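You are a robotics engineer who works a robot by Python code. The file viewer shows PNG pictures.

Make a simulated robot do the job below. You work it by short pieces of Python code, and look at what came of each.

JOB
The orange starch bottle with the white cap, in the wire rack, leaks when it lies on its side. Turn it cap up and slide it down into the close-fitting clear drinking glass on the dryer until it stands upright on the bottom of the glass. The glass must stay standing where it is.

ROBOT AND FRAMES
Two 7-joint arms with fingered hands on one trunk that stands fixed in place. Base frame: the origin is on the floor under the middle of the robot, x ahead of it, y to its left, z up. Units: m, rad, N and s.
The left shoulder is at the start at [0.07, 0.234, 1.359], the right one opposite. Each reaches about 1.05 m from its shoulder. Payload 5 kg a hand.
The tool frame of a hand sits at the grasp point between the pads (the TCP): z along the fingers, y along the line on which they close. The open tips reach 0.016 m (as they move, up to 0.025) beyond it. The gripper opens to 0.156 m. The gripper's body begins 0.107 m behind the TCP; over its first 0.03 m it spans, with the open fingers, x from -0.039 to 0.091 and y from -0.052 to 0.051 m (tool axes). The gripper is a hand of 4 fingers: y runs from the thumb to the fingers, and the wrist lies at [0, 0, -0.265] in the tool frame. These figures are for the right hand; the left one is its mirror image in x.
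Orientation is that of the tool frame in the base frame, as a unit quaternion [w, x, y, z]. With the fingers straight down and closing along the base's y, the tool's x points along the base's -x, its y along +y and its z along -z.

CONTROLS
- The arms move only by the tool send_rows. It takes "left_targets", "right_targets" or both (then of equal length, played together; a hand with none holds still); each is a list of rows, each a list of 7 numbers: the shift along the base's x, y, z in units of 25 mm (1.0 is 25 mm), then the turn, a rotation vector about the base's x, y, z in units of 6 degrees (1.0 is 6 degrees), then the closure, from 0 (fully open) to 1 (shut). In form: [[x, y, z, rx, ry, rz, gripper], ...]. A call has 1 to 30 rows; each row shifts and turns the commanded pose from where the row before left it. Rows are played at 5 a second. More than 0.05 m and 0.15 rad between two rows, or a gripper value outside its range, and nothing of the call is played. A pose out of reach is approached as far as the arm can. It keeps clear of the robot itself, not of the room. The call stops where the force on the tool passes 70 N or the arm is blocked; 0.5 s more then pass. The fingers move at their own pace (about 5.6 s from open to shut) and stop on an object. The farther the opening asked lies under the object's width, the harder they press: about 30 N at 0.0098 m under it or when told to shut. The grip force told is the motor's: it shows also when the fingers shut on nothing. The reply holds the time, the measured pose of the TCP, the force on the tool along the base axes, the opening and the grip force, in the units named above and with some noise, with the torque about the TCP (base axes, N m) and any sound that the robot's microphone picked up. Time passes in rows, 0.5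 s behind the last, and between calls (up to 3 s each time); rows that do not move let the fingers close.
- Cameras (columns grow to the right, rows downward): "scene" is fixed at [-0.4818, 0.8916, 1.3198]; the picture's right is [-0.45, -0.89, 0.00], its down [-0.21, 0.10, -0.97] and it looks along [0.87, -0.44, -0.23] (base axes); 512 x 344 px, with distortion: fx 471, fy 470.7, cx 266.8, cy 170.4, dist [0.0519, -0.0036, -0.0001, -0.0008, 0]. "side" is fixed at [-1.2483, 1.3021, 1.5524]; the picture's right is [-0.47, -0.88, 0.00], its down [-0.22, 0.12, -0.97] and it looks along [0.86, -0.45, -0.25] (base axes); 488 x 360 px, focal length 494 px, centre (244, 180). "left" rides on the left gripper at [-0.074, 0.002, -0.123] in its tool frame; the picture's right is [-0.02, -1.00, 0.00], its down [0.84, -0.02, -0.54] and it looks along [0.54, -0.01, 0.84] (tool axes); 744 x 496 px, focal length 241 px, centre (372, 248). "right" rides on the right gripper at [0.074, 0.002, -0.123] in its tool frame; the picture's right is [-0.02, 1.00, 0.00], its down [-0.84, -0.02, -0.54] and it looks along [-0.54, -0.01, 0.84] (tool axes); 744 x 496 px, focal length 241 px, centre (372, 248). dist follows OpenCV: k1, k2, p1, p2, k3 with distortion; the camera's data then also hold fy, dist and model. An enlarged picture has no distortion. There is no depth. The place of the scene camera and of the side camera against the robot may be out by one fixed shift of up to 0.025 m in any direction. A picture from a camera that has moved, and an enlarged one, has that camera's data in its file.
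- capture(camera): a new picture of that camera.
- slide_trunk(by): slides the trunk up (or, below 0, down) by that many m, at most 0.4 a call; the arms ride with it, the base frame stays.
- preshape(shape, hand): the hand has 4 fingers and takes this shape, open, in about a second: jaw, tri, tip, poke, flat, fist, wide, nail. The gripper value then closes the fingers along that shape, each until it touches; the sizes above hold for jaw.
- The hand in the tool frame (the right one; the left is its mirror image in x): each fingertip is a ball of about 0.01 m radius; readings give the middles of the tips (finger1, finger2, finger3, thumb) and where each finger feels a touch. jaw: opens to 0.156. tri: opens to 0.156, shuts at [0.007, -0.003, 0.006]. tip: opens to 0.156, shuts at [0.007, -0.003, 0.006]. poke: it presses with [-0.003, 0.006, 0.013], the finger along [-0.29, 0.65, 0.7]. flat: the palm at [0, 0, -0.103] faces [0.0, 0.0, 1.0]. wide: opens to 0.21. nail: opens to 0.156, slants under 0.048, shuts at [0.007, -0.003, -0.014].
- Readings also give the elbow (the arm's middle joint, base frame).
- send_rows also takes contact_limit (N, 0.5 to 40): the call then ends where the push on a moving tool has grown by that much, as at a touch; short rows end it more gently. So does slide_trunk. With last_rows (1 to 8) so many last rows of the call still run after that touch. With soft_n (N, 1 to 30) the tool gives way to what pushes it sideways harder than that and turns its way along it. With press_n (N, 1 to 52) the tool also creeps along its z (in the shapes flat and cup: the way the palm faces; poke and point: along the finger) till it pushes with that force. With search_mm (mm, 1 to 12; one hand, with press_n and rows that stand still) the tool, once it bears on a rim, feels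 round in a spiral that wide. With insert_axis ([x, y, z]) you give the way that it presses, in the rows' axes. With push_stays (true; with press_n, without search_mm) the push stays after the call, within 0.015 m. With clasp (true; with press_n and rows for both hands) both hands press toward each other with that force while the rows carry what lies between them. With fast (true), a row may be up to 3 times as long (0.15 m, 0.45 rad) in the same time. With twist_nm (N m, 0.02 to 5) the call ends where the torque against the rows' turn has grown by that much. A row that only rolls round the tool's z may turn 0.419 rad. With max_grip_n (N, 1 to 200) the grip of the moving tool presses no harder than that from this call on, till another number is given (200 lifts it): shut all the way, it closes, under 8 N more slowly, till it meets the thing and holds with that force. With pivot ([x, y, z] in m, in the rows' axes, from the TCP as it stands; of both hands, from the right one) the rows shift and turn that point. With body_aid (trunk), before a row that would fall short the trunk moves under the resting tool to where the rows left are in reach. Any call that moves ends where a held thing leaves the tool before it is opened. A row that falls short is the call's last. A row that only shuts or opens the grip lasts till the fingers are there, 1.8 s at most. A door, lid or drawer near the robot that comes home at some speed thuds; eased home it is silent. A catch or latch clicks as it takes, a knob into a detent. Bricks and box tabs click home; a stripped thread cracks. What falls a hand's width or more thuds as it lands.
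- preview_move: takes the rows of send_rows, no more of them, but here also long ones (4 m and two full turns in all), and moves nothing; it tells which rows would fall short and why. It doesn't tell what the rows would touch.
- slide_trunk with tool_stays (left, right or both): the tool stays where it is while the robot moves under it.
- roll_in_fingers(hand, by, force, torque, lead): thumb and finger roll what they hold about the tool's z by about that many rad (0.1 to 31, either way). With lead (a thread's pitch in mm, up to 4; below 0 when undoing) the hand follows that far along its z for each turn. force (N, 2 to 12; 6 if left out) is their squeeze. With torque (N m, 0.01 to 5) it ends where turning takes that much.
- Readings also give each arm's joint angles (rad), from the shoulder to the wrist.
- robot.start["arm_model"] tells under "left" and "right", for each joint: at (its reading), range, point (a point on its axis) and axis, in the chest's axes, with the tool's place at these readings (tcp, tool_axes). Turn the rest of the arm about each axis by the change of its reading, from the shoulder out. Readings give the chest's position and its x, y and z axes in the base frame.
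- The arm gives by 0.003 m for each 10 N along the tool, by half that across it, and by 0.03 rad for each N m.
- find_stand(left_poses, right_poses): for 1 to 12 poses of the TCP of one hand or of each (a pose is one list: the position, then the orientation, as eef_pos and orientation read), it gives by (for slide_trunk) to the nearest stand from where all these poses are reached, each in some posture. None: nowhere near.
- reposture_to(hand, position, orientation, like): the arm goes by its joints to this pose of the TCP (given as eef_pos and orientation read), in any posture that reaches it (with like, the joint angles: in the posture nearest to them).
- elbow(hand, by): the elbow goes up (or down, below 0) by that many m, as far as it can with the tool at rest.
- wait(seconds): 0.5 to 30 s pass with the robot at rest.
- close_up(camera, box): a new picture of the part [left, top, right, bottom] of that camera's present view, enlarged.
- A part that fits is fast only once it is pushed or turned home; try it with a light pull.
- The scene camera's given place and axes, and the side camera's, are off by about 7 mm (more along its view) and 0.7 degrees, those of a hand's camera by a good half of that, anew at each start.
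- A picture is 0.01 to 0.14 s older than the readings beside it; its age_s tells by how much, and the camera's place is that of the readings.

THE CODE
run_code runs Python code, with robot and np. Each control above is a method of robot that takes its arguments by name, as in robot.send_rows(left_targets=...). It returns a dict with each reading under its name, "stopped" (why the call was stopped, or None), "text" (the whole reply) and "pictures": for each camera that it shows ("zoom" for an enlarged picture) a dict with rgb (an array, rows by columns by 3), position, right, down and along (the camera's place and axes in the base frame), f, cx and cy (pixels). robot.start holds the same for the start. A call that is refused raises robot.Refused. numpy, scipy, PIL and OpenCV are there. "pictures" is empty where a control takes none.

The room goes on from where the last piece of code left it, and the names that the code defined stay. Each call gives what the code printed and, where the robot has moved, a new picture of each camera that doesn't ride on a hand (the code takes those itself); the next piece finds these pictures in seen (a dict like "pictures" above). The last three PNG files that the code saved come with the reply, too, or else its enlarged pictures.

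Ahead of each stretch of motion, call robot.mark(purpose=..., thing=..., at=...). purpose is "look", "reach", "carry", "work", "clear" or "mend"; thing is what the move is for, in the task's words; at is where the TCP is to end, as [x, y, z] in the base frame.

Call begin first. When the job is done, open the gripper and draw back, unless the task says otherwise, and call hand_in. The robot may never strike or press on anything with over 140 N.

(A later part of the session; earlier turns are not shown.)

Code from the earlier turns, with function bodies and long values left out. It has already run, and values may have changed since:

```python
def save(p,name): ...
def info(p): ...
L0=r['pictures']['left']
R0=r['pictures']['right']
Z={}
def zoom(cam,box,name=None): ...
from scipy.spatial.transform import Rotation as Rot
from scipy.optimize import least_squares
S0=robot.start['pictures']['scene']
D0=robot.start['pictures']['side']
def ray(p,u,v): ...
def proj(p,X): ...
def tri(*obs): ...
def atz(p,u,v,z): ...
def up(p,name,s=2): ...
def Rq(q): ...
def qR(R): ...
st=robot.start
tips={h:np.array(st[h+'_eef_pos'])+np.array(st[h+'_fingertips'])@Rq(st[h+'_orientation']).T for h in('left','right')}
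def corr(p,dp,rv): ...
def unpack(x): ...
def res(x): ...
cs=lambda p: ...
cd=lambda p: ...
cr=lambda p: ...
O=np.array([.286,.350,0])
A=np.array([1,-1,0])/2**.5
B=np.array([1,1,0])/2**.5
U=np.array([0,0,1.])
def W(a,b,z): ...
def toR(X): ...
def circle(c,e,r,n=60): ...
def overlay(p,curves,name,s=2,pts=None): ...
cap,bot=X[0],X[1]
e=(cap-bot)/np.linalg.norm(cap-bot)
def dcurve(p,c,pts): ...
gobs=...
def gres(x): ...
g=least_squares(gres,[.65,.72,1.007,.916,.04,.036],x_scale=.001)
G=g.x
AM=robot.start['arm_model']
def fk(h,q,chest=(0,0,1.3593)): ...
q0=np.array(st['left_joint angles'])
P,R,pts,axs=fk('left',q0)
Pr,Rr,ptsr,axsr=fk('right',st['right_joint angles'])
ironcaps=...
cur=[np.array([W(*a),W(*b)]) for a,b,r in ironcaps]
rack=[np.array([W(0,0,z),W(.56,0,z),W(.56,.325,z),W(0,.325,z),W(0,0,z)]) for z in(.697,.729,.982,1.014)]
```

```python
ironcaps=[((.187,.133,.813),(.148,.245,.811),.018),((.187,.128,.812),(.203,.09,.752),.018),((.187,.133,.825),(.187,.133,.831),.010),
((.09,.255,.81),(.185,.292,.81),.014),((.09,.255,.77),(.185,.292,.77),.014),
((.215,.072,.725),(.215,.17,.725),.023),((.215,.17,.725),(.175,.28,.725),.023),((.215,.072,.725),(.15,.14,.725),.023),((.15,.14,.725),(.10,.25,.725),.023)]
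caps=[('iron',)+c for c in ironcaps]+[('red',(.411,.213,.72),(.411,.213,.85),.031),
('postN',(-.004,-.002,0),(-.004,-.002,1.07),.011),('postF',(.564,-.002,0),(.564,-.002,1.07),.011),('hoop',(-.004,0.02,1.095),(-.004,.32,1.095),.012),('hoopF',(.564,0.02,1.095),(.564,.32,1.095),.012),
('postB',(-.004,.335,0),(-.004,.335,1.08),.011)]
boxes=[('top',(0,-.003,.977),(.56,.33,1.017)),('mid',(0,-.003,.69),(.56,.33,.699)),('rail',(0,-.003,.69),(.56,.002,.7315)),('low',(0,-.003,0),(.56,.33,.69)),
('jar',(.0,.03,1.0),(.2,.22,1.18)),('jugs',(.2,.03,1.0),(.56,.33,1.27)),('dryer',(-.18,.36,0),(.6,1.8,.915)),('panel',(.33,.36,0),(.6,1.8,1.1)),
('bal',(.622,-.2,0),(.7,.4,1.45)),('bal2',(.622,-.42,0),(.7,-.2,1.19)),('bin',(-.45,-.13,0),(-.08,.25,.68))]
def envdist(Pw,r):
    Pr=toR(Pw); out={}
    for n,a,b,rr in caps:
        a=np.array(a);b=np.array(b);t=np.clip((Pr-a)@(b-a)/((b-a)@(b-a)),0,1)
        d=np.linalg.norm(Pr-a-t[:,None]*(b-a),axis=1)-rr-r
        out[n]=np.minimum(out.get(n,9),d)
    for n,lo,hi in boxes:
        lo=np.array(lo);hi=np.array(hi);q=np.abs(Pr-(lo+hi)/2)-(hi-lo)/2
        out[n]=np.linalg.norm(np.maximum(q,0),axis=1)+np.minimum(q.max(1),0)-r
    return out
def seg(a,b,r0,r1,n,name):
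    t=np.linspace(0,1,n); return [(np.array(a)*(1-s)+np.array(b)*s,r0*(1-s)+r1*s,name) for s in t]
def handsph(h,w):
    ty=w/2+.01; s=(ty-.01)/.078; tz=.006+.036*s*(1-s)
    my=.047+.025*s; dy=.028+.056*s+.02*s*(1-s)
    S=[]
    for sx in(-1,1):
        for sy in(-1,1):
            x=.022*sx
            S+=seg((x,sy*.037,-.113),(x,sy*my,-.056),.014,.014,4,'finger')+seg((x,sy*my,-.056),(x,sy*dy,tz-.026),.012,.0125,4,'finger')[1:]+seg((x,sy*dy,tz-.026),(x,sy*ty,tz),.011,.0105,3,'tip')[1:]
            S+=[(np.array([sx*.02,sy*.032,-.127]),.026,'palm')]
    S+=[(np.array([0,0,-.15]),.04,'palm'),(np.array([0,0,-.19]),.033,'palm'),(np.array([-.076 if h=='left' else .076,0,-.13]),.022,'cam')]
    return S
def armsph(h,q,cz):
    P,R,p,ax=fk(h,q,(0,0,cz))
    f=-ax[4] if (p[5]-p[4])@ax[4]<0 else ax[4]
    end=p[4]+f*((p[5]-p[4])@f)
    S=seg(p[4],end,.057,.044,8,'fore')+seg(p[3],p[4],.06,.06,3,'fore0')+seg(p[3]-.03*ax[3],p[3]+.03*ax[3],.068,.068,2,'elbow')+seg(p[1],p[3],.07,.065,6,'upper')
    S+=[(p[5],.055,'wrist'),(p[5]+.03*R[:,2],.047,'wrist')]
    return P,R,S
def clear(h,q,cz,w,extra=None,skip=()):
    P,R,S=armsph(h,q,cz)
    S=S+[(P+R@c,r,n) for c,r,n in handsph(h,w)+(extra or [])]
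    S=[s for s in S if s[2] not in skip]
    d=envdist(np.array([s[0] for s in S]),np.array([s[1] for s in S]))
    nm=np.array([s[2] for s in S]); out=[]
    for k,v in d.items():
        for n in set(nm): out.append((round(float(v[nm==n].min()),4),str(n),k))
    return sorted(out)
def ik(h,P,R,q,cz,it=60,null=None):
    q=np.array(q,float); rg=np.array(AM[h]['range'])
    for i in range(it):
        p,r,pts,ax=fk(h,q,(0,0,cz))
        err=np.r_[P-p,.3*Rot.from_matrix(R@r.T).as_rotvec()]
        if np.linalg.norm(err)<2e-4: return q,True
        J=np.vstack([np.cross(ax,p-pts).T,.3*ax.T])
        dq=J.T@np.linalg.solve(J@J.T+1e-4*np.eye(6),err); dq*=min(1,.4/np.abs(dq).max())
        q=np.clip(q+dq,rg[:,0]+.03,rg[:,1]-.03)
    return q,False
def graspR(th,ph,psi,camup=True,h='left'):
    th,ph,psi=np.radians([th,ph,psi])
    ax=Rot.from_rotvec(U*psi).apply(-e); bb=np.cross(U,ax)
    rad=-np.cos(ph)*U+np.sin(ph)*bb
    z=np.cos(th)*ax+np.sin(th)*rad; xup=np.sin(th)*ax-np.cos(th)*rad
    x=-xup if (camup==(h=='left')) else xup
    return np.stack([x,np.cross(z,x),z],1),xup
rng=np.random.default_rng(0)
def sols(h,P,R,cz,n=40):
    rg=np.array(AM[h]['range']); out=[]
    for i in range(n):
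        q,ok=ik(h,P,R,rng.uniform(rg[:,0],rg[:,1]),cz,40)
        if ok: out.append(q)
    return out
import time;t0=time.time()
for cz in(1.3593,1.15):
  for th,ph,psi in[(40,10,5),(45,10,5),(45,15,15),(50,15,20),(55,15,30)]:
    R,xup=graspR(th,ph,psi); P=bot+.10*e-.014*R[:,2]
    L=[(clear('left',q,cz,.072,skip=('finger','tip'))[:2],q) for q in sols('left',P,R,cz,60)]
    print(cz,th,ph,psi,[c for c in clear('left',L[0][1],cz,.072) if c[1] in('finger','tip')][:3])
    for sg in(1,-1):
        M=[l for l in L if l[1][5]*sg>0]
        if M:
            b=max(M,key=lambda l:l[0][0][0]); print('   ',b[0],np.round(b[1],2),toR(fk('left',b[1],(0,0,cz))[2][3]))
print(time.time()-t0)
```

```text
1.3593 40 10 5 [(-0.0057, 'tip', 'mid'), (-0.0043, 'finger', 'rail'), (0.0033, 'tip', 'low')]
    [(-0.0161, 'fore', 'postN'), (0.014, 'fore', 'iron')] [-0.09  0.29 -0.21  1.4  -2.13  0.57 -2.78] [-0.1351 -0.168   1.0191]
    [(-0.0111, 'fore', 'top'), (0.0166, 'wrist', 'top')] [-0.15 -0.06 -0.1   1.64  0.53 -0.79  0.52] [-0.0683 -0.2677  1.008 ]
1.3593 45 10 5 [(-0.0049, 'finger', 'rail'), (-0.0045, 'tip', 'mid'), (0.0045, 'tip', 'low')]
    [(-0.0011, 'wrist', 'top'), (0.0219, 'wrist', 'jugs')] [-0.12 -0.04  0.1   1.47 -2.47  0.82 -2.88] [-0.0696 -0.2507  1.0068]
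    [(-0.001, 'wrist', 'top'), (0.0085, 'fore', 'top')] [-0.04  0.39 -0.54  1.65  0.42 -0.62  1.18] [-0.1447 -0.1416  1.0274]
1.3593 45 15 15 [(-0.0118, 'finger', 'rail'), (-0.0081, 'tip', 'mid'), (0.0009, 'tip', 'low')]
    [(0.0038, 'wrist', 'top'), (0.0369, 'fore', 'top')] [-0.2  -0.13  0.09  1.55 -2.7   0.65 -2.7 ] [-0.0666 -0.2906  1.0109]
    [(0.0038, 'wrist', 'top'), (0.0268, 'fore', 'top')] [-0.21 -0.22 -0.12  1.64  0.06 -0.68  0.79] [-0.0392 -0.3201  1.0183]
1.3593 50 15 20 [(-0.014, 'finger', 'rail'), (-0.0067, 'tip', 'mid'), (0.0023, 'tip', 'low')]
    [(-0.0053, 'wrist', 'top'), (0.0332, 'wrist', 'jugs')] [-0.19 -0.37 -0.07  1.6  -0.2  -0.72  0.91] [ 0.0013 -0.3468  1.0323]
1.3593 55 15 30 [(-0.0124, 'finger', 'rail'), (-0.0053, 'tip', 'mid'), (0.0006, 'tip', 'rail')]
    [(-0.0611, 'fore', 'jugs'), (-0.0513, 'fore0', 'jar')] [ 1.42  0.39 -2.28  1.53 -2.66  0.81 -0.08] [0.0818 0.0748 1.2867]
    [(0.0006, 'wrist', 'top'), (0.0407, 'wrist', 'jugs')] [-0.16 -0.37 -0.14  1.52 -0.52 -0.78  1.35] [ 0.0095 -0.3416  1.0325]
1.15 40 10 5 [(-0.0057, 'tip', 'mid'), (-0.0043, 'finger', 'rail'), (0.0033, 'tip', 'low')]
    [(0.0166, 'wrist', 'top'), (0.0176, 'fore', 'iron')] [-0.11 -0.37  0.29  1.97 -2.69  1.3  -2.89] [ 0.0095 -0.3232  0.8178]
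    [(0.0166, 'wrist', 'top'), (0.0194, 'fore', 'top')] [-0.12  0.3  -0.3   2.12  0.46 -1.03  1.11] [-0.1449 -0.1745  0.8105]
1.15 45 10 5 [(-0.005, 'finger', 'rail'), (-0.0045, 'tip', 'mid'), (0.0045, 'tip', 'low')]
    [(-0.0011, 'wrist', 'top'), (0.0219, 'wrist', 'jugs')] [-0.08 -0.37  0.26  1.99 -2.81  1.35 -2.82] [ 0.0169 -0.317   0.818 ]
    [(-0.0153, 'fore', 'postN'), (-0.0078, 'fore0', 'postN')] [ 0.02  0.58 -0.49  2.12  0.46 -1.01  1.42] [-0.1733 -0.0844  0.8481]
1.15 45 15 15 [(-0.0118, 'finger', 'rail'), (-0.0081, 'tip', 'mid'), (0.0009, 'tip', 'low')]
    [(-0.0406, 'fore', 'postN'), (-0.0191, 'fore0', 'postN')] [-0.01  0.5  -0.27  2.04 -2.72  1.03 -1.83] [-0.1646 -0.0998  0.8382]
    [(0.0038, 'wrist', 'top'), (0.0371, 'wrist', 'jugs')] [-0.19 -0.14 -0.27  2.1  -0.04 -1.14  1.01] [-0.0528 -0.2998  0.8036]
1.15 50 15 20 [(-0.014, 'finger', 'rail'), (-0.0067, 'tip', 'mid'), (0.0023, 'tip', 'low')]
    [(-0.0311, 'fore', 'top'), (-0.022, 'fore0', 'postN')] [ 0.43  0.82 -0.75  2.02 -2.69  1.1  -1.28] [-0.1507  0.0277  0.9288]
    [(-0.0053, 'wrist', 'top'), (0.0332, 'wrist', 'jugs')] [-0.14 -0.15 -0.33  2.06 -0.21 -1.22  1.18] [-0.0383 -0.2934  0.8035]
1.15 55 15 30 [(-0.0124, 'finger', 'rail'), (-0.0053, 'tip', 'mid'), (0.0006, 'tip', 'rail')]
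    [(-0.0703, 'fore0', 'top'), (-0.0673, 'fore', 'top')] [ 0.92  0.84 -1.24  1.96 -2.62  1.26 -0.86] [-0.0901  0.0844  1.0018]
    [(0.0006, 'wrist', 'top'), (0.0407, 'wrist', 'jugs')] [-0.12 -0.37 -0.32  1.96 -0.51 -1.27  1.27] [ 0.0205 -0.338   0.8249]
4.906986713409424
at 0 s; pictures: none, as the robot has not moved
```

```python
def bottle_r(h): return np.interp(h,[0,.005,.100,.124,.125,.147],[.026,.030,.030,.0155,.0162,.0162])
def bdist(Pw,b0=None,ee=None):
    b0=bot if b0 is None else b0; ee=e if ee is None else ee
    d=np.atleast_2d(Pw)-b0; h=d@ee; r=np.linalg.norm(d-h[:,None]*ee,axis=1)
    hs=np.linspace(0,.147,148); rs=bottle_r(hs)
    return np.sqrt((h[:,None]-hs)**2+np.maximum(r[:,None]-rs,0)**2).min(1)
def pinchpose(th,ph,psi,camup=True,hh=.133):
    R,xup=graspR(th,ph,psi,camup); return bot+hh*e+.022*xup-.011*R[:,2],R,xup
cz=1.3593
def bestq(P,R,sg,w,n=40,skip=('finger','tip')):
    L=[]
    for q2 in np.linspace(-.35,.5,8):
        seed=[-.15,q2,-.1-q2*.6,1.6,-2.5 if sg>0 else .4,.8*sg,-2.7 if sg>0 else .6]
        for q7 in (seed[6],seed[6]+3):
            seed[6]=q7; q,ok=ik('left',P,R,seed,cz)
            if ok and q[5]*sg>0: L.append((clear('left',q,cz,w,skip=skip)[:2],q)); break
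    return max(L,key=lambda l:l[0][0][0]+.2*l[0][1][0]) if L else None
for th in(30,35,40):
  for ph in(0,10,20):
    for psi in(5,15,25):
        P,R,xup=pinchpose(th,ph,psi)
        out=[bestq(P,R,sg,.05) for sg in(1,-1)]
        qq=[o for o in out if o]
        if not qq: continue
        f=[c for c in clear('left',qq[0][1],cz,.05) if c[1] in('finger','tip')][0]
        upc=bdist([P+.022*xup+.01*R[:,2]+s*.02*R[:,1] for s in(1,-1)]).min()-.01
        print(th,ph,psi,f,round(upc,4),[(o[0][0],np.round(o[1],1).tolist()) if o else None for o in out])
r=robot.preview_move(left_targets=[[0,-2,1,0,0,0,.5]]*4); print({k:v for k,v in r.items() if k!='pictures'})
```

```text
30 0 5 (0.0095, 'finger', 'rail') 0.0061 [((0.0155, 'wrist', 'iron'), [-0.0, -0.4, 0.6, 1.4, -2.3, 1.1, 2.9]), ((-0.0166, 'fore', 'top'), [-0.2, 0.2, -0.2, 1.7, 1.1, -0.7, 0.5])]
30 0 15 (0.007, 'finger', 'rail') 0.0033 [((-0.0083, 'fore', 'postN'), [-0.2, 0.3, -0.2, 1.4, -1.7, 0.4, -3.0]), ((0.0064, 'fore', 'top'), [-0.2, 0.2, -0.2, 1.7, 0.8, -0.5, 0.8])]
30 0 25 (0.006, 'finger', 'rail') 0.0011 [((0.0361, 'wrist', 'top'), [-0.3, -0.1, 0.1, 1.5, -2.0, 0.5, -3.0]), ((0.0328, 'fore', 'top'), [-0.3, 0.0, -0.2, 1.7, 0.5, -0.4, 1.0])]
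30 10 5 (0.0052, 'finger', 'rail') 0.0055 [((0.0331, 'wrist', 'iron'), [-0.1, -0.4, 0.5, 1.4, -2.2, 1.0, 2.7]), ((0.0003, 'fore', 'top'), [-0.2, 0.3, -0.3, 1.7, 1.0, -0.5, 0.6])]
30 10 15 (0.0009, 'finger', 'rail') 0.0015 [((0.036, 'palm', 'rail'), [-0.2, -0.4, 0.4, 1.5, -2.2, 0.8, 2.8]), ((0.0297, 'fore', 'top'), [-0.3, 0.2, -0.3, 1.7, 0.6, -0.4, 0.8])]
30 10 25 (-0.0017, 'finger', 'rail') -0.0019 [((0.0359, 'palm', 'rail'), [-0.3, -0.0, -0.0, 1.5, -2.1, 0.3, -3.0]), ((0.0359, 'palm', 'rail'), [-0.3, -0.1, -0.1, 1.7, 0.4, -0.4, 0.8])]
30 20 5 (-0.0014, 'finger', 'rail') 0.0051 [((0.0295, 'palm', 'rail'), [-0.2, -0.4, 0.4, 1.4, -2.1, 0.9, 2.6]), ((0.0278, 'fore', 'top'), [-0.2, 0.3, -0.4, 1.7, 0.8, -0.3, 0.6])]
30 20 15 (-0.0065, 'finger', 'rail') -0.0001 [((-0.0018, 'fore', 'postN'), [-0.2, 0.4, -0.4, 1.5, -1.9, 0.1, -3.0]), ((0.0271, 'palm', 'rail'), [-0.3, 0.1, -0.3, 1.7, 0.4, -0.3, 0.7])]
30 20 25 (-0.0083, 'finger', 'rail') -0.0044 [((0.0293, 'palm', 'rail'), [-0.3, 0.1, -0.1, 1.5, -2.3, 0.2, -2.8]), ((0.0294, 'palm', 'rail'), [-0.3, -0.2, -0.1, 1.7, 0.2, -0.3, 0.7])]
35 0 5 (0.0102, 'finger', 'rail') 0.0028 [((-0.0099, 'fore', 'postN'), [-0.1, 0.2, 0.0, 1.4, -2.0, 0.8, -3.0]), ((-0.0244, 'fore', 'top'), [-0.1, 0.3, -0.3, 1.7, 0.9, -0.7, 0.7])]
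35 0 15 (0.008, 'finger', 'rail') -0.0002 [((0.0168, 'wrist', 'top'), [-0.2, -0.1, 0.2, 1.5, -2.2, 0.8, -3.0]), ((-0.0046, 'fore', 'top'), [-0.2, 0.2, -0.2, 1.7, 0.6, -0.6, 0.9])]
35 0 25 (0.0072, 'finger', 'rail') -0.0022 [((0.0168, 'wrist', 'top'), [-0.3, -0.1, 0.1, 1.5, -2.3, 0.6, -2.7]), ((0.0169, 'wrist', 'top'), [-0.3, 0.0, -0.2, 1.7, 0.3, -0.5, 1.1])]
35 10 5 (0.0061, 'finger', 'rail') 0.0022 [((0.0195, 'wrist', 'top'), [-0.1, -0.4, 0.5, 1.5, -2.4, 1.0, 2.9]), ((-0.0033, 'fore', 'top'), [-0.2, 0.3, -0.3, 1.7, 0.7, -0.6, 0.7])]
35 10 15 (0.0024, 'finger', 'rail') -0.0019 [((0.0195, 'wrist', 'top'), [-0.2, -0.0, 0.1, 1.5, -2.2, 0.6, -3.0]), ((0.0195, 'wrist', 'top'), [-0.3, 0.1, -0.3, 1.7, 0.4, -0.5, 0.9])]
35 10 25 (0.0004, 'finger', 'rail') -0.0048 [((0.0237, 'wrist', 'top'), [-0.3, -0.2, 0.2, 1.6, -2.4, 0.5, -2.9]), ((0.0238, 'wrist', 'top'), [-0.3, -0.1, -0.1, 1.7, 0.2, -0.5, 0.9])]
35 20 5 (0.0002, 'finger', 'rail') 0.0017 [((-0.0299, 'fore', 'postN'), [-0.1, 0.4, -0.4, 1.5, -1.9, 0.3, -3.0]), ((0.0265, 'fore', 'top'), [-0.2, 0.3, -0.3, 1.7, 0.5, -0.4, 0.7])]
35 20 15 (-0.004, 'finger', 'rail') -0.0034 [((0.0299, 'wrist', 'top'), [-0.3, 0.1, -0.0, 1.5, -2.3, 0.4, -3.0]), ((0.03, 'wrist', 'top'), [-0.3, -0.1, -0.1, 1.7, 0.3, -0.5, 0.6])]
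35 20 25 (-0.0055, 'finger', 'rail') -0.007 [((0.0388, 'palm', 'rail'), [-0.3, 0.1, -0.1, 1.6, -2.8, 0.3, -2.4]), ((0.0388, 'palm', 'rail'), [-0.3, -0.2, -0.2, 1.7, -0.1, -0.4, 1.0])]
40 0 5 (0.011, 'finger', 'rail') -0.0006 [((-0.0011, 'wrist', 'top'), [-0.1, -0.1, 0.2, 1.4, -2.3, 1.0, -3.0]), ((-0.0295, 'fore', 'top'), [-0.1, 0.3, -0.3, 1.7, 0.8, -0.8, 0.8])]
40 0 15 (0.009, 'finger', 'rail') -0.0034 [((-0.0011, 'wrist', 'top'), [-0.2, -0.2, 0.2, 1.5, -2.4, 0.9, -2.8]), ((-0.0154, 'fore', 'top'), [-0.2, 0.2, -0.2, 1.7, 0.5, -0.7, 1.0])]
40 0 25 (0.0084, 'finger', 'rail') -0.005 [((-0.0011, 'wrist', 'top'), [-0.2, -0.1, 0.1, 1.6, -2.5, 0.7, -2.5]), ((-0.001, 'wrist', 'top'), [-0.2, 0.0, -0.2, 1.7, 0.2, -0.6, 1.2])]
40 10 5 (0.006, 'finger', 'rail') -0.0012 [((0.0019, 'wrist', 'top'), [-0.2, 0.0, 0.1, 1.5, -2.3, 0.8, -3.0]), ((-0.0107, 'fore', 'top'), [-0.2, 0.2, -0.3, 1.7, 0.6, -0.7, 0.8])]
40 10 15 (0.0037, 'finger', 'rail') -0.0049 [((0.0019, 'wrist', 'top'), [-0.2, -0.2, 0.2, 1.6, -2.5, 0.7, -2.9]), ((0.0019, 'wrist', 'top'), [-0.2, 0.1, -0.3, 1.7, 0.3, -0.6, 1.0])]
40 10 25 (0.0026, 'finger', 'rail') -0.0075 [((0.0063, 'wrist', 'top'), [-0.3, -0.3, 0.2, 1.6, -2.6, 0.6, -2.7]), ((0.0064, 'wrist', 'top'), [-0.3, -0.1, -0.2, 1.7, 0.0, -0.6, 1.1])]
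40 20 5 (0.0012, 'finger', 'rail') -0.0016 [((0.0106, 'wrist', 'top'), [-0.2, 0.1, -0.0, 1.5, -2.3, 0.6, -3.0]), ((0.0107, 'wrist', 'top'), [-0.2, 0.2, -0.3, 1.7, 0.3, -0.5, 0.8])]
40 20 15 (-0.0029, 'finger', 'rail') -0.0061 [((0.0147, 'wrist', 'top'), [-0.3, -0.2, 0.1, 1.6, -2.5, 0.5, -3.0]), ((0.0148, 'wrist', 'top'), [-0.3, -0.1, -0.2, 1.7, 0.1, -0.5, 0.9])]
40 20 25 (-0.0051, 'finger', 'rail') -0.0098 [((0.0298, 'wrist', 'top'), [-0.3, -0.2, 0.1, 1.6, -2.8, 0.5, -2.6]), ((0.0299, 'wrist', 'top'), [-0.3, -0.4, -0.1, 1.7, -0.2, -0.5, 0.9])]
{'stopped': None, 'text': 'every row is in reach\nleft fingertips at the last pose, as now bent (base frame): [[0.347, 0.312, 1.271], [0.303, 0.312, 1.271], [0.303, 0.136, 1.271], [0.347, 0.136, 1.271]]', 'every row is in reach': '', 'left fingertips at the last pose, as now bent (base frame)': [[0.347, 0.312, 1.271], [0.303, 0.312, 1.271], [0.303, 0.136, 1.271], [0.347, 0.136, 1.271]]}
at 0 s; pictures: scene, side
```

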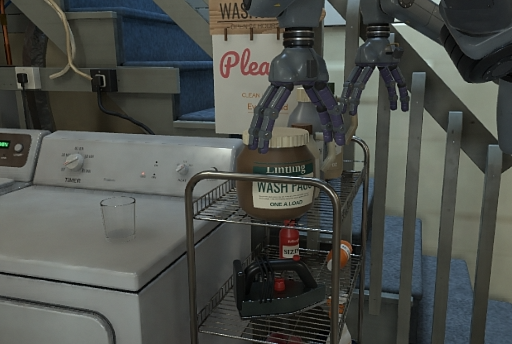

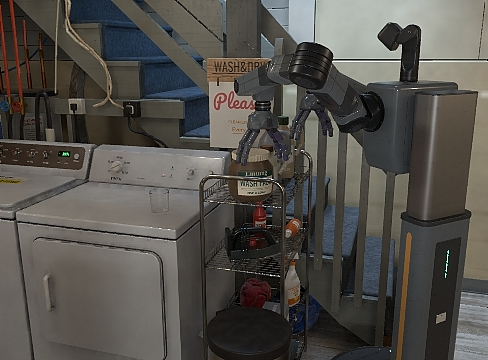

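```python
def ikfix(h,P,R,q,cz,j=1,it=80):
    q=np.array(q,float); idx=[i for i in range(7) if i!=j]
    for i in range(it):
        p,r,pts,ax=fk(h,q,(0,0,cz))
        err=np.r_[P-p,.3*Rot.from_matrix(R@r.T).as_rotvec()]
        if np.linalg.norm(err)<1e-4: return q,True
        J=np.vstack([np.cross(ax,p-pts).T,.3*ax.T])[:,idx]
        dq=J.T@np.linalg.solve(J@J.T+1e-5*np.eye(6),err); dq*=min(1,.3/np.abs(dq).max()); q[idx]+=dq
    return q,False
def short(c,n=4): return ' '.join(f'{b}/{k}:{a*1000:.0f}' for a,b,k in c[:n])
for cz in(1.3593,1.45):
 for th,ph,psi in[(30,10,10),(33,10,10),(36,10,10),(33,15,8),(36,15,8),(36,20,5)]:
  P,R,xup=pinchpose(th,ph,psi,False)
  for q2 in(-.1,0,.1,.2):
    q,ok=ikfix('left',P,R,[-.2,q2,.1,1.5,-2.1,.6,0],cz)
    print(cz,th,ph,psi,ok,np.round(q,2),short(clear('left',q,cz,.05),5))
```

```text
1.3593 30 10 10 True [-0.22 -0.1   0.17  1.43 -1.99  0.7  -0.19] cam/iron:3 finger/rail:3 tip/mid:12 tip/rail:16 finger/mid:20
1.3593 30 10 10 True [-0.23  0.    0.08  1.42 -1.92  0.63 -0.14] cam/iron:3 finger/rail:3 tip/mid:12 tip/rail:16 finger/mid:20
1.3593 30 10 10 True [-0.23  0.1  -0.02  1.42 -1.84  0.56 -0.09] cam/iron:3 finger/rail:3 tip/mid:12 tip/rail:16 finger/mid:20
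1.3593 30 10 10 True [-0.22  0.2  -0.12  1.42 -1.76  0.48 -0.06] cam/iron:3 finger/rail:3 fore/postN:9 tip/mid:12 tip/rail:16
1.3593 33 10 10 True [-0.22 -0.1   0.17  1.46 -2.11  0.71 -0.08] finger/rail:3 cam/iron:9 tip/mid:12 tip/rail:16 tip/low:21
1.3593 33 10 10 True [-0.22  0.    0.08  1.46 -2.05  0.65 -0.01] finger/rail:3 cam/iron:9 tip/mid:12 tip/rail:16 tip/low:21
1.3593 33 10 10 True [-0.22  0.1  -0.01  1.45 -1.99  0.58  0.05] finger/rail:3 cam/iron:9 tip/mid:12 tip/rail:16 fore/postN:20
1.3593 33 10 10 True [-0.21  0.2  -0.1   1.45 -1.94  0.51  0.11] finger/rail:3 fore/postN:4 cam/iron:9 tip/mid:12 tip/rail:16
1.3593 36 10 10 True [-0.21 -0.1   0.17  1.49 -2.23  0.73  0.03] finger/rail:4 tip/mid:12 cam/iron:16 tip/rail:16 wrist/top:16
1.3593 36 10 10 True [-0.22  0.    0.08  1.49 -2.18  0.67  0.11] finger/rail:4 tip/mid:12 cam/iron:16 tip/rail:16 wrist/top:16
1.3593 36 10 10 True [-0.21  0.1  -0.01  1.48 -2.14  0.61  0.19] finger/rail:4 tip/mid:12 cam/iron:16 tip/rail:16 wrist/top:16
1.3593 36 10 10 True [-0.2   0.2  -0.09  1.48 -2.1   0.54  0.27] fore/postN:2 finger/rail:4 tip/mid:12 cam/iron:16 tip/rail:16
1.3593 33 15 8 True [-0.23 -0.1   0.16  1.46 -2.09  0.68 -0.19] finger/rail:2 cam/iron:7 tip/mid:9 tip/rail:16 finger/mid:17
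1.3593 33 15 8 True [-0.24  0.    0.07  1.46 -2.03  0.61 -0.12] finger/rail:2 cam/iron:7 tip/mid:9 tip/rail:16 finger/mid:17
1.3593 33 15 8 True [-0.23  0.1  -0.02  1.45 -1.97  0.54 -0.06] finger/rail:2 cam/iron:7 tip/mid:9 tip/rail:16 finger/mid:17
1.3593 33 15 8 True [-0.22  0.2  -0.11  1.45 -1.92  0.47  0.  ] finger/rail:2 cam/iron:7 fore/postN:9 tip/mid:9 tip/rail:16
1.3593 36 15 8 True [-0.23 -0.1   0.15  1.5  -2.21  0.69 -0.07] finger/rail:2 tip/mid:9 cam/iron:14 tip/rail:16 finger/mid:18
1.3593 36 15 8 True [-0.23  0.    0.07  1.49 -2.17  0.63  0.01] finger/rail:2 tip/mid:9 cam/iron:14 tip/rail:16 finger/mid:18
1.3593 36 15 8 True [-0.23  0.1  -0.02  1.49 -2.13  0.57  0.09] finger/rail:2 tip/mid:9 cam/iron:14 tip/rail:16 finger/mid:18
1.3593 36 15 8 True [-0.21  0.2  -0.1   1.49 -2.09  0.5   0.17] finger/rail:2 fore/postN:6 tip/mid:9 cam/iron:14 tip/rail:16
1.3593 36 20 5 True [-0.24 -0.1   0.14  1.49 -2.17  0.66 -0.21] finger/rail:0 tip/mid:6 cam/iron:12 finger/mid:13 tip/low:15
1.3593 36 20 5 True [-0.24  0.    0.06  1.48 -2.12  0.6  -0.13] finger/rail:0 tip/mid:6 cam/iron:12 finger/mid:13 tip/low:15
1.3593 36 20 5 True [-0.23  0.1  -0.03  1.48 -2.08  0.54 -0.05] finger/rail:0 tip/mid:6 cam/iron:12 finger/mid:13 tip/low:15
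1.3593 36 20 5 True [-0.22  0.2  -0.11  1.48 -2.04  0.47  0.03] finger/rail:0 tip/mid:6 fore/postN:10 cam/iron:12 finger/mid:13
1.45 30 10 10 True [-0.11 -0.1   0.18  1.08 -1.72  0.62 -0.56] cam/iron:3 finger/rail:3 tip/mid:12 tip/rail:16 finger/mid:20
1.45 30 10 10 True [-0.12  0.    0.03  1.08 -1.57  0.54 -0.55] cam/iron:3 finger/rail:3 tip/mid:12 tip/rail:16 finger/mid:20
1.45 30 10 10 True [-0.11  0.1  -0.12  1.08 -1.4   0.46 -0.56] cam/iron:3 finger/rail:3 tip/mid:12 tip/rail:16 finger/mid:20
1.45 30 10 10 True [-0.1   0.2  -0.28  1.09 -1.18  0.37 -0.61] cam/iron:3 finger/rail:3 tip/mid:12 tip/rail:16 finger/mid:20
1.45 33 10 10 True [-0.11 -0.1   0.17  1.12 -1.84  0.6  -0.43] finger/rail:3 cam/iron:9 tip/mid:12 tip/rail:16 tip/low:21
1.45 33 10 10 True [-0.12  0.    0.04  1.11 -1.72  0.53 -0.4 ] finger/rail:3 cam/iron:9 tip/mid:12 tip/rail:16 tip/low:21
1.45 33 10 10 True [-0.12  0.1  -0.11  1.11 -1.58  0.44 -0.39] finger/rail:3 cam/iron:9 tip/mid:12 tip/rail:16 tip/low:21
1.45 33 10 10 True [-0.1   0.2  -0.26  1.11 -1.41  0.36 -0.41] finger/rail:3 cam/iron:9 tip/mid:12 tip/rail:16 tip/low:21
1.45 36 10 10 True [-0.12 -0.1   0.17  1.16 -1.98  0.6  -0.3 ] finger/rail:4 tip/mid:12 cam/iron:16 tip/rail:16 wrist/top:16
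1.45 36 10 10 True [-0.12  0.    0.04  1.15 -1.88  0.52 -0.25] finger/rail:4 tip/mid:12 cam/iron:16 tip/rail:16 wrist/top:16
1.45 36 10 10 True [-0.12  0.1  -0.09  1.14 -1.77  0.45 -0.21] finger/rail:4 tip/mid:12 cam/iron:16 tip/rail:16 wrist/top:16
1.45 36 10 10 True [-0.1   0.2  -0.23  1.14 -1.64  0.37 -0.18] finger/rail:4 tip/mid:12 cam/iron:16 tip/rail:16 wrist/top:16
1.45 33 15 8 True [-0.13 -0.1   0.16  1.12 -1.8   0.58 -0.56] finger/rail:2 cam/iron:8 tip/mid:9 tip/rail:16 finger/mid:17
1.45 33 15 8 True [-0.13  0.    0.02  1.11 -1.66  0.5  -0.54] finger/rail:2 cam/iron:7 tip/mid:9 tip/rail:16 finger/mid:17
1.45 33 15 8 True [-0.13  0.1  -0.13  1.11 -1.51  0.41 -0.54] finger/rail:2 cam/iron:7 tip/mid:9 tip/rail:16 finger/mid:17
1.45 33 15 8 True [-0.11  0.2  -0.28  1.12 -1.33  0.32 -0.57] finger/rail:2 cam/iron:7 tip/mid:9 tip/rail:16 finger/mid:17
1.45 36 15 8 True [-0.13 -0.1   0.15  1.16 -1.93  0.56 -0.43] finger/rail:2 tip/mid:9 cam/iron:14 tip/rail:16 finger/mid:18
1.45 36 15 8 True [-0.13  0.    0.02  1.15 -1.83  0.48 -0.38] finger/rail:2 tip/mid:9 cam/iron:14 tip/rail:16 finger/mid:18
1.45 36 15 8 True [-0.13  0.1  -0.11  1.15 -1.71  0.4  -0.35] finger/rail:2 tip/mid:9 cam/iron:14 tip/rail:16 finger/mid:18
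1.45 36 15 8 True [-0.11  0.2  -0.25  1.14 -1.58  0.32 -0.33] finger/rail:2 tip/mid:9 cam/iron:14 tip/rail:16 finger/mid:18
1.45 36 20 5 True [-0.14 -0.1   0.14  1.15 -1.87  0.54 -0.58] finger/rail:0 tip/mid:6 cam/iron:12 finger/mid:13 tip/low:15
1.45 36 20 5 True [-0.14  0.    0.01  1.14 -1.76  0.47 -0.55] finger/rail:0 tip/mid:6 cam/iron:12 finger/mid:13 tip/low:15
1.45 36 20 5 True [-0.13  0.1  -0.13  1.14 -1.63  0.38 -0.52] finger/rail:0 tip/mid:6 cam/iron:12 finger/mid:13 tip/low:15
1.45 36 20 5 True [-0.11  0.2  -0.27  1.14 -1.47  0.3  -0.53] finger/rail:0 tip/mid:6 cam/iron:12 finger/mid:13 tip/low:15
at 0 s; pictures: none, as the robot has not moved
```

```python
def aty(p,u,v,y):
    o,d=ray(p,u,v); return o+d*(y-o[1])/d[1]
for uv in[(1103,255),(1088,440),(1108,495),(1225,520),(1228,268),(1228,640),(1262,660)]: print(uv,aty(cd(D0),uv[0]/3,uv[1]/3,.14))
print('jar lid',toR(tri((cs(Z['sl']),175,225),(cd(Z['dl']),158,228))[0]))
print('brown cap',toR(tri((cs(Z['sl']),285,191),(cd(Z['dl']),273,186),(cr(R0),1300/2,455/2))[0]))
print('green cap',toR(tri((cd(D0),848/3,352/3),(cr(R0),838/2,850/2))[0]))
print('grey handle',toR(tri((cd(Z['dl']),432,105),(cr(R0),885/2,620/2))[0]))
print('tan handle',toR(tri((cd(Z['dr2']),152,245),(cr(R0),657/2,750/2))[0]))
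print('right tips',toR(tips['right']))
print('hoop',toR(atz(cs(S0),620/3,525/3,1.095)),toR(atz(cs(S0),940/3,537/3,1.095)),toR(atz(L0,218,0,1.095)),toR(atz(L0,390,185,1.095)))
Z['dc']=zoom('side',[330,60,488,240]); up(Z['dc'],'a.png',2)
```

```text
(1103, 255) [0.0978 0.14   1.4483]
(1088, 440) [0.1052 0.14   1.2322]
(1108, 495) [0.0651 0.14   1.1735]
(1225, 520) [-0.1175  0.14    1.1831]
(1228, 268) [-0.0935  0.14    1.4459]
(1228, 640) [-0.1356  0.14    1.0541]
(1262, 660) [-0.1841  0.14    1.0464]
jar lid [0.1371 0.1742 1.166 ]
brown cap [0.2427 0.1352 1.1716]
green cap [0.4691 0.1159 1.2545]
grey handle [0.3954 0.0713 1.1957]
tan handle [0.5184 0.0436 1.2027]
right tips [[ 0.301   0.0148  1.201 ]
 [ 0.3319  0.0463  1.2012]
 [ 0.4553 -0.0764  1.2011]
 [ 0.4231 -0.1084  1.201 ]]
hoop [-0.0348  0.2765  1.095 ] [-0.0054  0.0518  1.095 ] [-0.0094  0.2327  1.095 ] [-0.0092  0.0745  1.095 ]
side [330, 60, 488, 240] (360, 488, 3) {'position': [-1.2483, 1.3021, 1.5524], 'right': [-0.4659, -0.8848, 0.0], 'down': [-0.2208, 0.1162, -0.9684], 'along': [0.8569, -0.4512, -0.2495], 'f': 989.1, 'cx': 0.0, 'cy': 240.0, 'age_s': 0.111}
at 0 s; pictures: a.png
```

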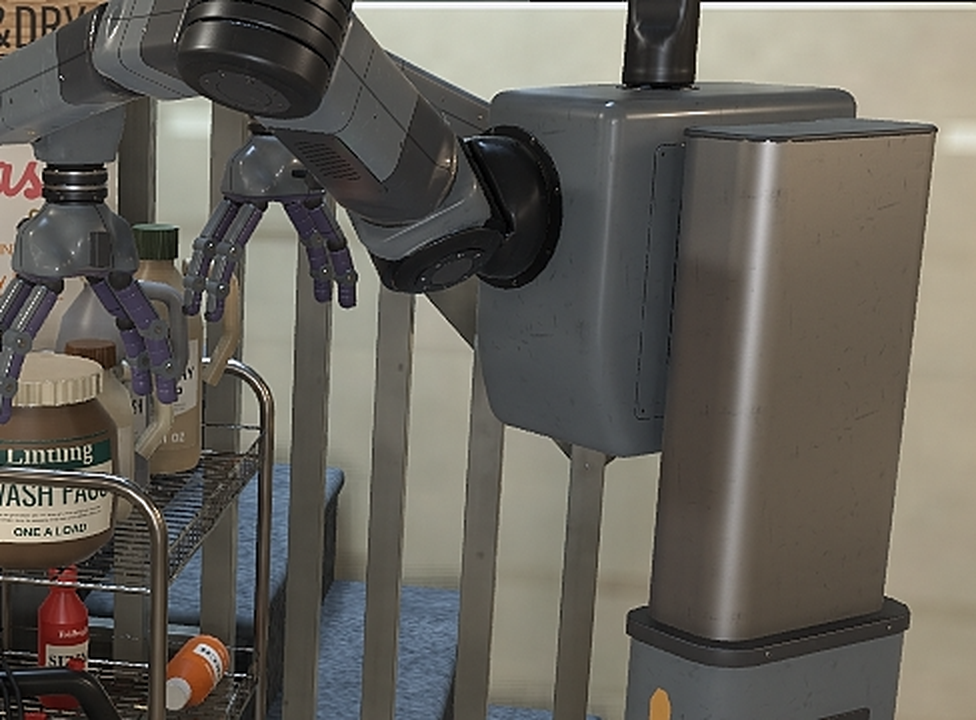

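```python
cz=1.3593
boxes=[b for b in boxes if b[0] not in('jar','jugs')]+[('jar',(.035,.07,1.0),(.235,.275,1.175)),('jugs',(.2,.03,1.0),(.32,.33,1.18)),('jugs2',(.3,.03,1.0),(.56,.33,1.27))]
def boxd(P,lo,hi):
    lo=np.array(lo);hi=np.array(hi);q=np.abs(P-(lo+hi)/2)-(hi-lo)/2
    return np.linalg.norm(np.maximum(q,0),axis=1)+np.minimum(q.max(1),0)
def allsph(h,q,cz,w):
    P,R,S=armsph(h,q,cz); return P,R,S+[(P+R@c,r,n) for c,r,n in handsph(h,w)]
_,_,RS=allsph('right',st['right_joint angles'],cz,.156); RSc=np.array([s[0] for s in RS]);RSr=np.array([s[1] for s in RS])
def clear2(q,w,hang=False,full=True,cz=1.3593,axis=None):
    P,R,S=allsph('left',q,cz,w)
    if hang:
        pin=P+R@np.array([-.022,0,.01]); ax=-U if axis is None else R@axis
        S+=seg(pin+.045*ax,pin+.112*ax,.032,.037,3,'bottle')
    c=np.array([s[0] for s in S]);r=np.array([s[1] for s in S]);nm=np.array([s[2] for s in S])
    d=envdist(c,r)
    d['rarm']=(np.linalg.norm(c[:,None]-RSc,axis=2)-RSr).min(1)-r
    ch=np.minimum(boxd(c,(-.1,-.15,cz-.2),(.125,.15,cz+.095)),boxd(c,(-.25,-.12,0),(-.08,.12,cz+.08)))
    ch=np.minimum(ch,boxd(c,(-.05,-.07,cz),(.14,.07,cz+.33)))-r
    ch[nm=='upper']=9; d['chest']=ch
    if not full: return min(v.min() for v in d.values())
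    return sorted((round(float(v[nm==n].min()),4),str(n),k) for k,v in d.items() for n in set(nm))
def showpath(qs,w0,w1,n=12,hang=False):
    for qa,qb in zip(qs[:-1],qs[1:]):
        Pa=fk('left',qa)[0];Pb=fk('left',qb)[0]
        for s in np.linspace(0,1,n):
            q=qa+(qb-qa)*s;P,R,p,_=fk('left',q);u=(Pb-Pa)/np.linalg.norm(Pb-Pa)
            print(f'{s:.2f}',np.round(toR(P),3),'z',np.round(toR(O+R[:,2]),2),'el',np.round(toR(p[3]),2),'dev %.2f'%np.linalg.norm(np.cross(P-Pa,u)),short(clear2(q,w0+(w1-w0)*s,hang),3))
Pg,Rg,xup=pinchpose(35,8,10,False)
qg,ok=ikfix('left',Pg,Rg,[-.2,.03,.1,1.5,-2.1,.6,0],cz); print(qg,short(clear2(qg,.05),8))
for off,th,psi in[((0,-.2,.08),35,10),((0,-.2,.08),50,10)]:
    Pp=Pg+off[0]*A+off[1]*B+off[2]*U; Rp,_=graspR(th,0,psi,False)
    qp,ok=ikfix('left',Pp,Rp,[-.2,.3,.1,1.5,-2.1,.6,0],cz); print(ok,qp)
    showpath([q0,qp],.156,.156)
```

```text
[-0.2091  0.03    0.0636  1.4696 -2.1192  0.6696  0.113 ] finger/rail:5 cam/iron:13 tip/mid:13 tip/rail:16 wrist/top:19 tip/low:22 finger/mid:24 fore/postN:27
True [-0.456   0.3    -0.3137  1.9661 -2.5397  0.554   0.9728]
0.00 [-0.024  0.08   1.178] z [ 0.  0. -1.] el [-0.37 -0.15  1.52] dev 0.00 tip/jar:26 finger/jar:29 tip/hoop:61
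0.09 [0.021 0.094 1.134] z [ 0.02  0.02 -1.  ] el [-0.36 -0.09  1.5 ] dev 0.04 finger/jar:-1 tip/jar:5 tip/hoop:20
0.18 [0.073 0.095 1.087] z [ 0.08  0.03 -1.  ] el [-0.34 -0.03  1.46] dev 0.06 finger/jar:-18 finger/hoop:-16 tip/hoop:-14
0.27 [0.128 0.081 1.04 ] z [ 0.16  0.01 -0.99] el [-0.32  0.01  1.41] dev 0.08 finger/jar:-61 tip/jar:-40 palm/jar:-38
0.36 [0.183 0.056 0.998] z [ 0.27 -0.03 -0.96] el [-0.3   0.03  1.36] dev 0.08 cam/jar:-68 finger/jar:-49 palm/jar:-46
0.45 [0.236 0.023 0.962] z [ 0.38 -0.08 -0.92] el [-0.28  0.04  1.29] dev 0.07 cam/jar:-56 palm/jugs:-42 finger/jugs:-30
0.55 [ 0.284 -0.014  0.934] z [ 0.5  -0.11 -0.86] el [-0.27  0.03  1.23] dev 0.05 fore/jar:-57 cam/jugs:-43 finger/top:-30
0.64 [ 0.326 -0.048  0.912] z [ 0.6  -0.14 -0.79] el [-0.26 -0.    1.17] dev 0.04 fore/hoop:-38 cam/top:-37 fore/jar:-27
0.73 [ 0.36  -0.078  0.894] z [ 0.69 -0.13 -0.71] el [-0.25 -0.05  1.12] dev 0.03 fore/postN:-53 fore/hoop:-32 fore/jugs:-10
0.82 [ 0.385 -0.101  0.877] z [ 0.76 -0.09 -0.64] el [-0.24 -0.11  1.08] dev 0.03 fore/top:-30 fore/postN:-15 fore/jugs:11
0.91 [ 0.399 -0.118  0.858] z [ 0.8  -0.02 -0.59] el [-0.23 -0.18  1.05] dev 0.02 fore/top:7 fore/postN:36 fore/jugs:47
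1.00 [ 0.403 -0.131  0.833] z [ 0.82  0.07 -0.57] el [-0.22 -0.25  1.04] dev 0.00 fore/top:51 tip/rail:79 fore/postN:87
True [-0.3063  0.3    -0.3725  2.0379 -2.7987  0.9638  1.2748]
0.00 [-0.024  0.08   1.178] z [ 0.  0. -1.] el [-0.37 -0.15  1.52] dev 0.00 tip/jar:26 finger/jar:29 tip/hoop:61
0.09 [0.011 0.093 1.134] z [-0.02  0.03 -1.  ] el [-0.36 -0.09  1.5 ] dev 0.03 finger/jar:-1 tip/jar:6 tip/hoop:30
0.18 [0.053 0.095 1.087] z [ 0.    0.05 -1.  ] el [-0.34 -0.03  1.46] dev 0.06 tip/hoop:-20 finger/jar:-19 finger/hoop:-9
0.27 [0.101 0.086 1.041] z [ 0.06  0.05 -1.  ] el [-0.32  0.01  1.41] dev 0.08 finger/jar:-41 palm/jar:-33 cam/jar:-20
0.36 [0.151 0.067 0.998] z [ 0.14  0.04 -0.99] el [-0.3   0.03  1.36] dev 0.08 cam/jar:-64 finger/jar:-53 palm/jar:-47
0.45 [0.201 0.038 0.96 ] z [ 0.23  0.02 -0.97] el [-0.28  0.04  1.29] dev 0.08 cam/jar:-63 finger/jugs:-34 finger/top:-33
0.55 [0.249 0.005 0.928] z [ 0.33 -0.   -0.94] el [-0.26  0.03  1.23] dev 0.07 fore/jar:-43 cam/jar:-33 finger/top:-31
0.64 [ 0.294 -0.03   0.903] z [ 0.43 -0.03 -0.9 ] el [-0.24  0.01  1.17] dev 0.05 cam/top:-31 cam/jugs:-30 finger/top:-28
0.73 [ 0.333 -0.063  0.884] z [ 0.51 -0.03 -0.86] el [-0.23 -0.03  1.12] dev 0.03 fore/hoop:-44 fore/postN:-34 fore/jugs:-26
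0.82 [ 0.365 -0.091  0.867] z [ 0.58 -0.02 -0.81] el [-0.21 -0.09  1.07] dev 0.02 fore/postN:-22 fore/jugs:4 fore/top:6
0.91 [ 0.388 -0.113  0.851] z [ 0.62  0.01 -0.78] el [-0.2  -0.15  1.04] dev 0.01 fore/top:12 fore/postN:29 fore/jugs:36
1.00 [ 0.403 -0.131  0.833] z [ 0.64  0.05 -0.77] el [-0.19 -0.22  1.03] dev 0.00 fore/top:35 fore/jugs:68 palm/top:81
at 0 s; pictures: none, as the robot has not moved
```

```python
from scipy.interpolate import PchipInterpolator, CubicSpline
from scipy.spatial.transform import Slerp, RotationSpline
def mkpath(Ps,Rs,n,ease=(True,True)):
    Ps=np.array(Ps); Rr=Rot.from_matrix(np.array(Rs))
    d=np.linalg.norm(np.diff(Ps,axis=0),axis=1)+.2*(Rr[1:]*Rr[:-1].inv()).magnitude()+1e-6; t=np.r_[0,np.cumsum(d)]/d.sum()
    v=np.ones(n); k=max(1,min(4,n//3)); ramp=np.arange(1,k+1)/(k+1)
    if ease[0]: v[:k]*=ramp
    if ease[1]: v[-k:]*=ramp[::-1]
    s=np.clip(np.cumsum(v)/v.sum(),0,1)
    return CubicSpline(t,Ps,bc_type='natural')(s), RotationSpline(t,Rr)(s).as_matrix()
def simpath(q,PP,RR,ws,hang=False,cz=1.3593,every=1,axis=None):
    qs=[]
    for i,(P,R,w) in enumerate(zip(PP,RR,np.broadcast_to(ws,len(PP)))):
        q,ok=ik('left',P,R,q,cz); qs.append(q)
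        if every and (i%every==0 or i==len(PP)-1): print(i,int(ok),np.round(toR(P),3),np.round(q,2),'el',np.round(fk('left',q,(0,0,cz))[2][3],2),short(clear2(q,w,hang,cz=cz,axis=axis),3))
    return np.array(qs)
P0=np.array(st['left_eef_pos']);Rs0=Rq(st['left_orientation'])
def yp(yaw,pitch):  # fingers pointing to base heading yaw, pitch below level, camera below
    y,p=np.radians([yaw,pitch]); hd=np.array([np.cos(y),np.sin(y),0]); z=np.cos(p)*hd-np.sin(p)*U; x=np.sin(p)*hd+np.cos(p)*U
    return np.stack([x,np.cross(z,x),z],1)
print(Rs0,Rg,yp(-40,35),Rot.from_matrix(Rg@Rs0.T).as_rotvec(degrees=True))
for s in np.linspace(0,1,6): print(np.degrees(np.arctan2(*(fk('left',q0+(qg-q0)*s)[1][[1,0],0]))))
```

```text
[[-1.  0.  0.]
 [ 0.  1.  0.]
 [ 0.  0. -1.]] [[ 0.3638 -0.6403  0.6765]
 [-0.4579 -0.7554 -0.4688]
 [ 0.8112 -0.1392 -0.5679]] [[ 0.4394 -0.6428  0.6275]
 [-0.3687 -0.766  -0.5265]
 [ 0.8192  0.     -0.5736]] [-67.838   15.0314 122.5299]
179.94322751724235
-175.97805571878223
-159.1596110427386
-135.6235551025665
-108.27184628002244
-51.52593316061242
at 0 s; pictures: none, as the robot has not moved
```

```python
sl=Slerp([0,1],Rot.from_matrix([Rs0,Rg]))
Ppre=W(.39,-.10,.83)
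for vias in([(W(.06,-.04,1.20),.15),(W(.22,-.16,1.13),.42),(W(.36,-.2,.93),.8)],):
    Ps=[P0]+[v[0] for v in vias]+[Ppre]; Rs=[Rs0]+[sl(v[1]).as_matrix() for v in vias]+[Rg]
    PP,RR=mkpath(Ps,Rs,36)
    qs=simpath(q0,PP,RR,np.interp(np.arange(36),[0,20],[.156,.05]),every=2)
```

```text
0 1 [-0.023  0.076  1.178] [ 0.85  2.33 -0.87  2.32 -1.13  1.35 -1.45] el [-0.08  0.51  1.52] tip/jar:29 finger/jar:31 tip/hoop:63
2 1 [-0.008  0.054  1.184] [ 0.86  2.33 -0.85  2.36 -1.08  1.36 -1.36] el [-0.09  0.5   1.52] tip/jar:44 finger/jar:48 tip/hoop:71
4 1 [0.017 0.014 1.193] [ 0.86  2.33 -0.79  2.42 -1.    1.35 -1.2 ] el [-0.09  0.5   1.52] tip/jar:56 finger/jar:62 tip/hoop:63
6 0 [ 0.048 -0.026  1.199] [ 0.85  2.31 -0.73  2.48 -0.93  1.33 -1.01] el [-0.08  0.51  1.52] tip/jar:47 finger/jar:51 tip/hoop:59
8 0 [ 0.082 -0.062  1.198] [ 0.9   2.17 -0.72  2.48 -0.94  1.33 -0.73] el [-0.06  0.54  1.49] finger/jar:58 tip/jar:58 tip/hoop:70
10 0 [ 0.118 -0.092  1.19 ] [ 0.97  1.98 -0.78  2.48 -1.03  1.32 -0.42] el [-0.01  0.57  1.45] tip/jugs:72 finger/jugs:78 finger/jar:81
12 0 [ 0.155 -0.119  1.174] [ 1.    1.81 -0.85  2.48 -1.14  1.26 -0.14] el [0.03 0.58 1.41] finger/jugs:74 tip/jugs:75 finger/rarm:78
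14 0 [ 0.192 -0.143  1.152] [ 0.97  1.66 -0.91  2.48 -1.29  1.17  0.12] el [0.08 0.59 1.38] finger/rarm:64 cam/jugs:70 tip/rarm:74
16 0 [ 0.227 -0.164  1.124] [ 0.92  1.53 -0.96  2.48 -1.48  1.08  0.39] el [0.12 0.58 1.35] cam/jugs:40 finger/rarm:63 cam/jar:70
18 0 [ 0.259 -0.184  1.092] [ 0.87  1.4  -1.04  2.48 -1.72  1.    0.66] el [0.15 0.57 1.31] cam/jugs:54 palm/rarm:83 finger/rarm:86
20 0 [ 0.289 -0.201  1.056] [ 0.82  1.28 -1.14  2.48 -1.98  0.93  0.94] el [0.17 0.56 1.28] fore/jar:60 fore/jugs:77 cam/jugs:90
22 0 [ 0.314 -0.211  1.018] [ 0.75  1.18 -1.21  2.48 -2.25  0.87  1.2 ] el [0.19 0.55 1.25] fore/jar:43 fore0/jar:66 fore/hoop:70
24 1 [ 0.336 -0.214  0.98 ] [ 0.64  1.09 -1.23  2.45 -2.5   0.83  1.43] el [0.19 0.53 1.22] fore/hoop:36 fore/jar:41 fore0/hoop:44
26 1 [ 0.354 -0.206  0.943] [ 0.53  1.04 -1.22  2.39 -2.71  0.78  1.64] el [0.18 0.52 1.19] fore/hoop:8 fore0/hoop:16 fore/postN:25
28 0 [ 0.368 -0.186  0.909] [ 0.26  0.97 -1.03  2.3  -2.83  0.72  1.7 ] el [0.14 0.51 1.15] fore/postN:-1 fore/hoop:1 fore0/hoop:16
30 0 [ 0.378 -0.156  0.876] [-0.18  0.77 -0.63  2.19 -2.83  0.63  1.47] el [0.05 0.46 1.09] fore/postN:25 fore/top:42 fore/hoop:52
32 1 [ 0.386 -0.123  0.848] [-0.28  0.66 -0.52  2.09 -2.83  0.54  1.44] el [0.02 0.43 1.07] fore/postN:32 fore/top:36 fore/jugs:74
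34 1 [ 0.389 -0.104  0.833] [-0.3   0.6  -0.48  2.03 -2.83  0.49  1.45] el [0.01 0.42 1.07] fore/top:27 fore/postN:33 fore/jugs:66
35 1 [ 0.39 -0.1   0.83] [-0.3   0.59 -0.48  2.01 -2.83  0.48  1.45] el [0.01 0.42 1.06] fore/top:25 fore/postN:33 fore/jugs:65
at 0 s; pictures: none, as the robot has not moved
```

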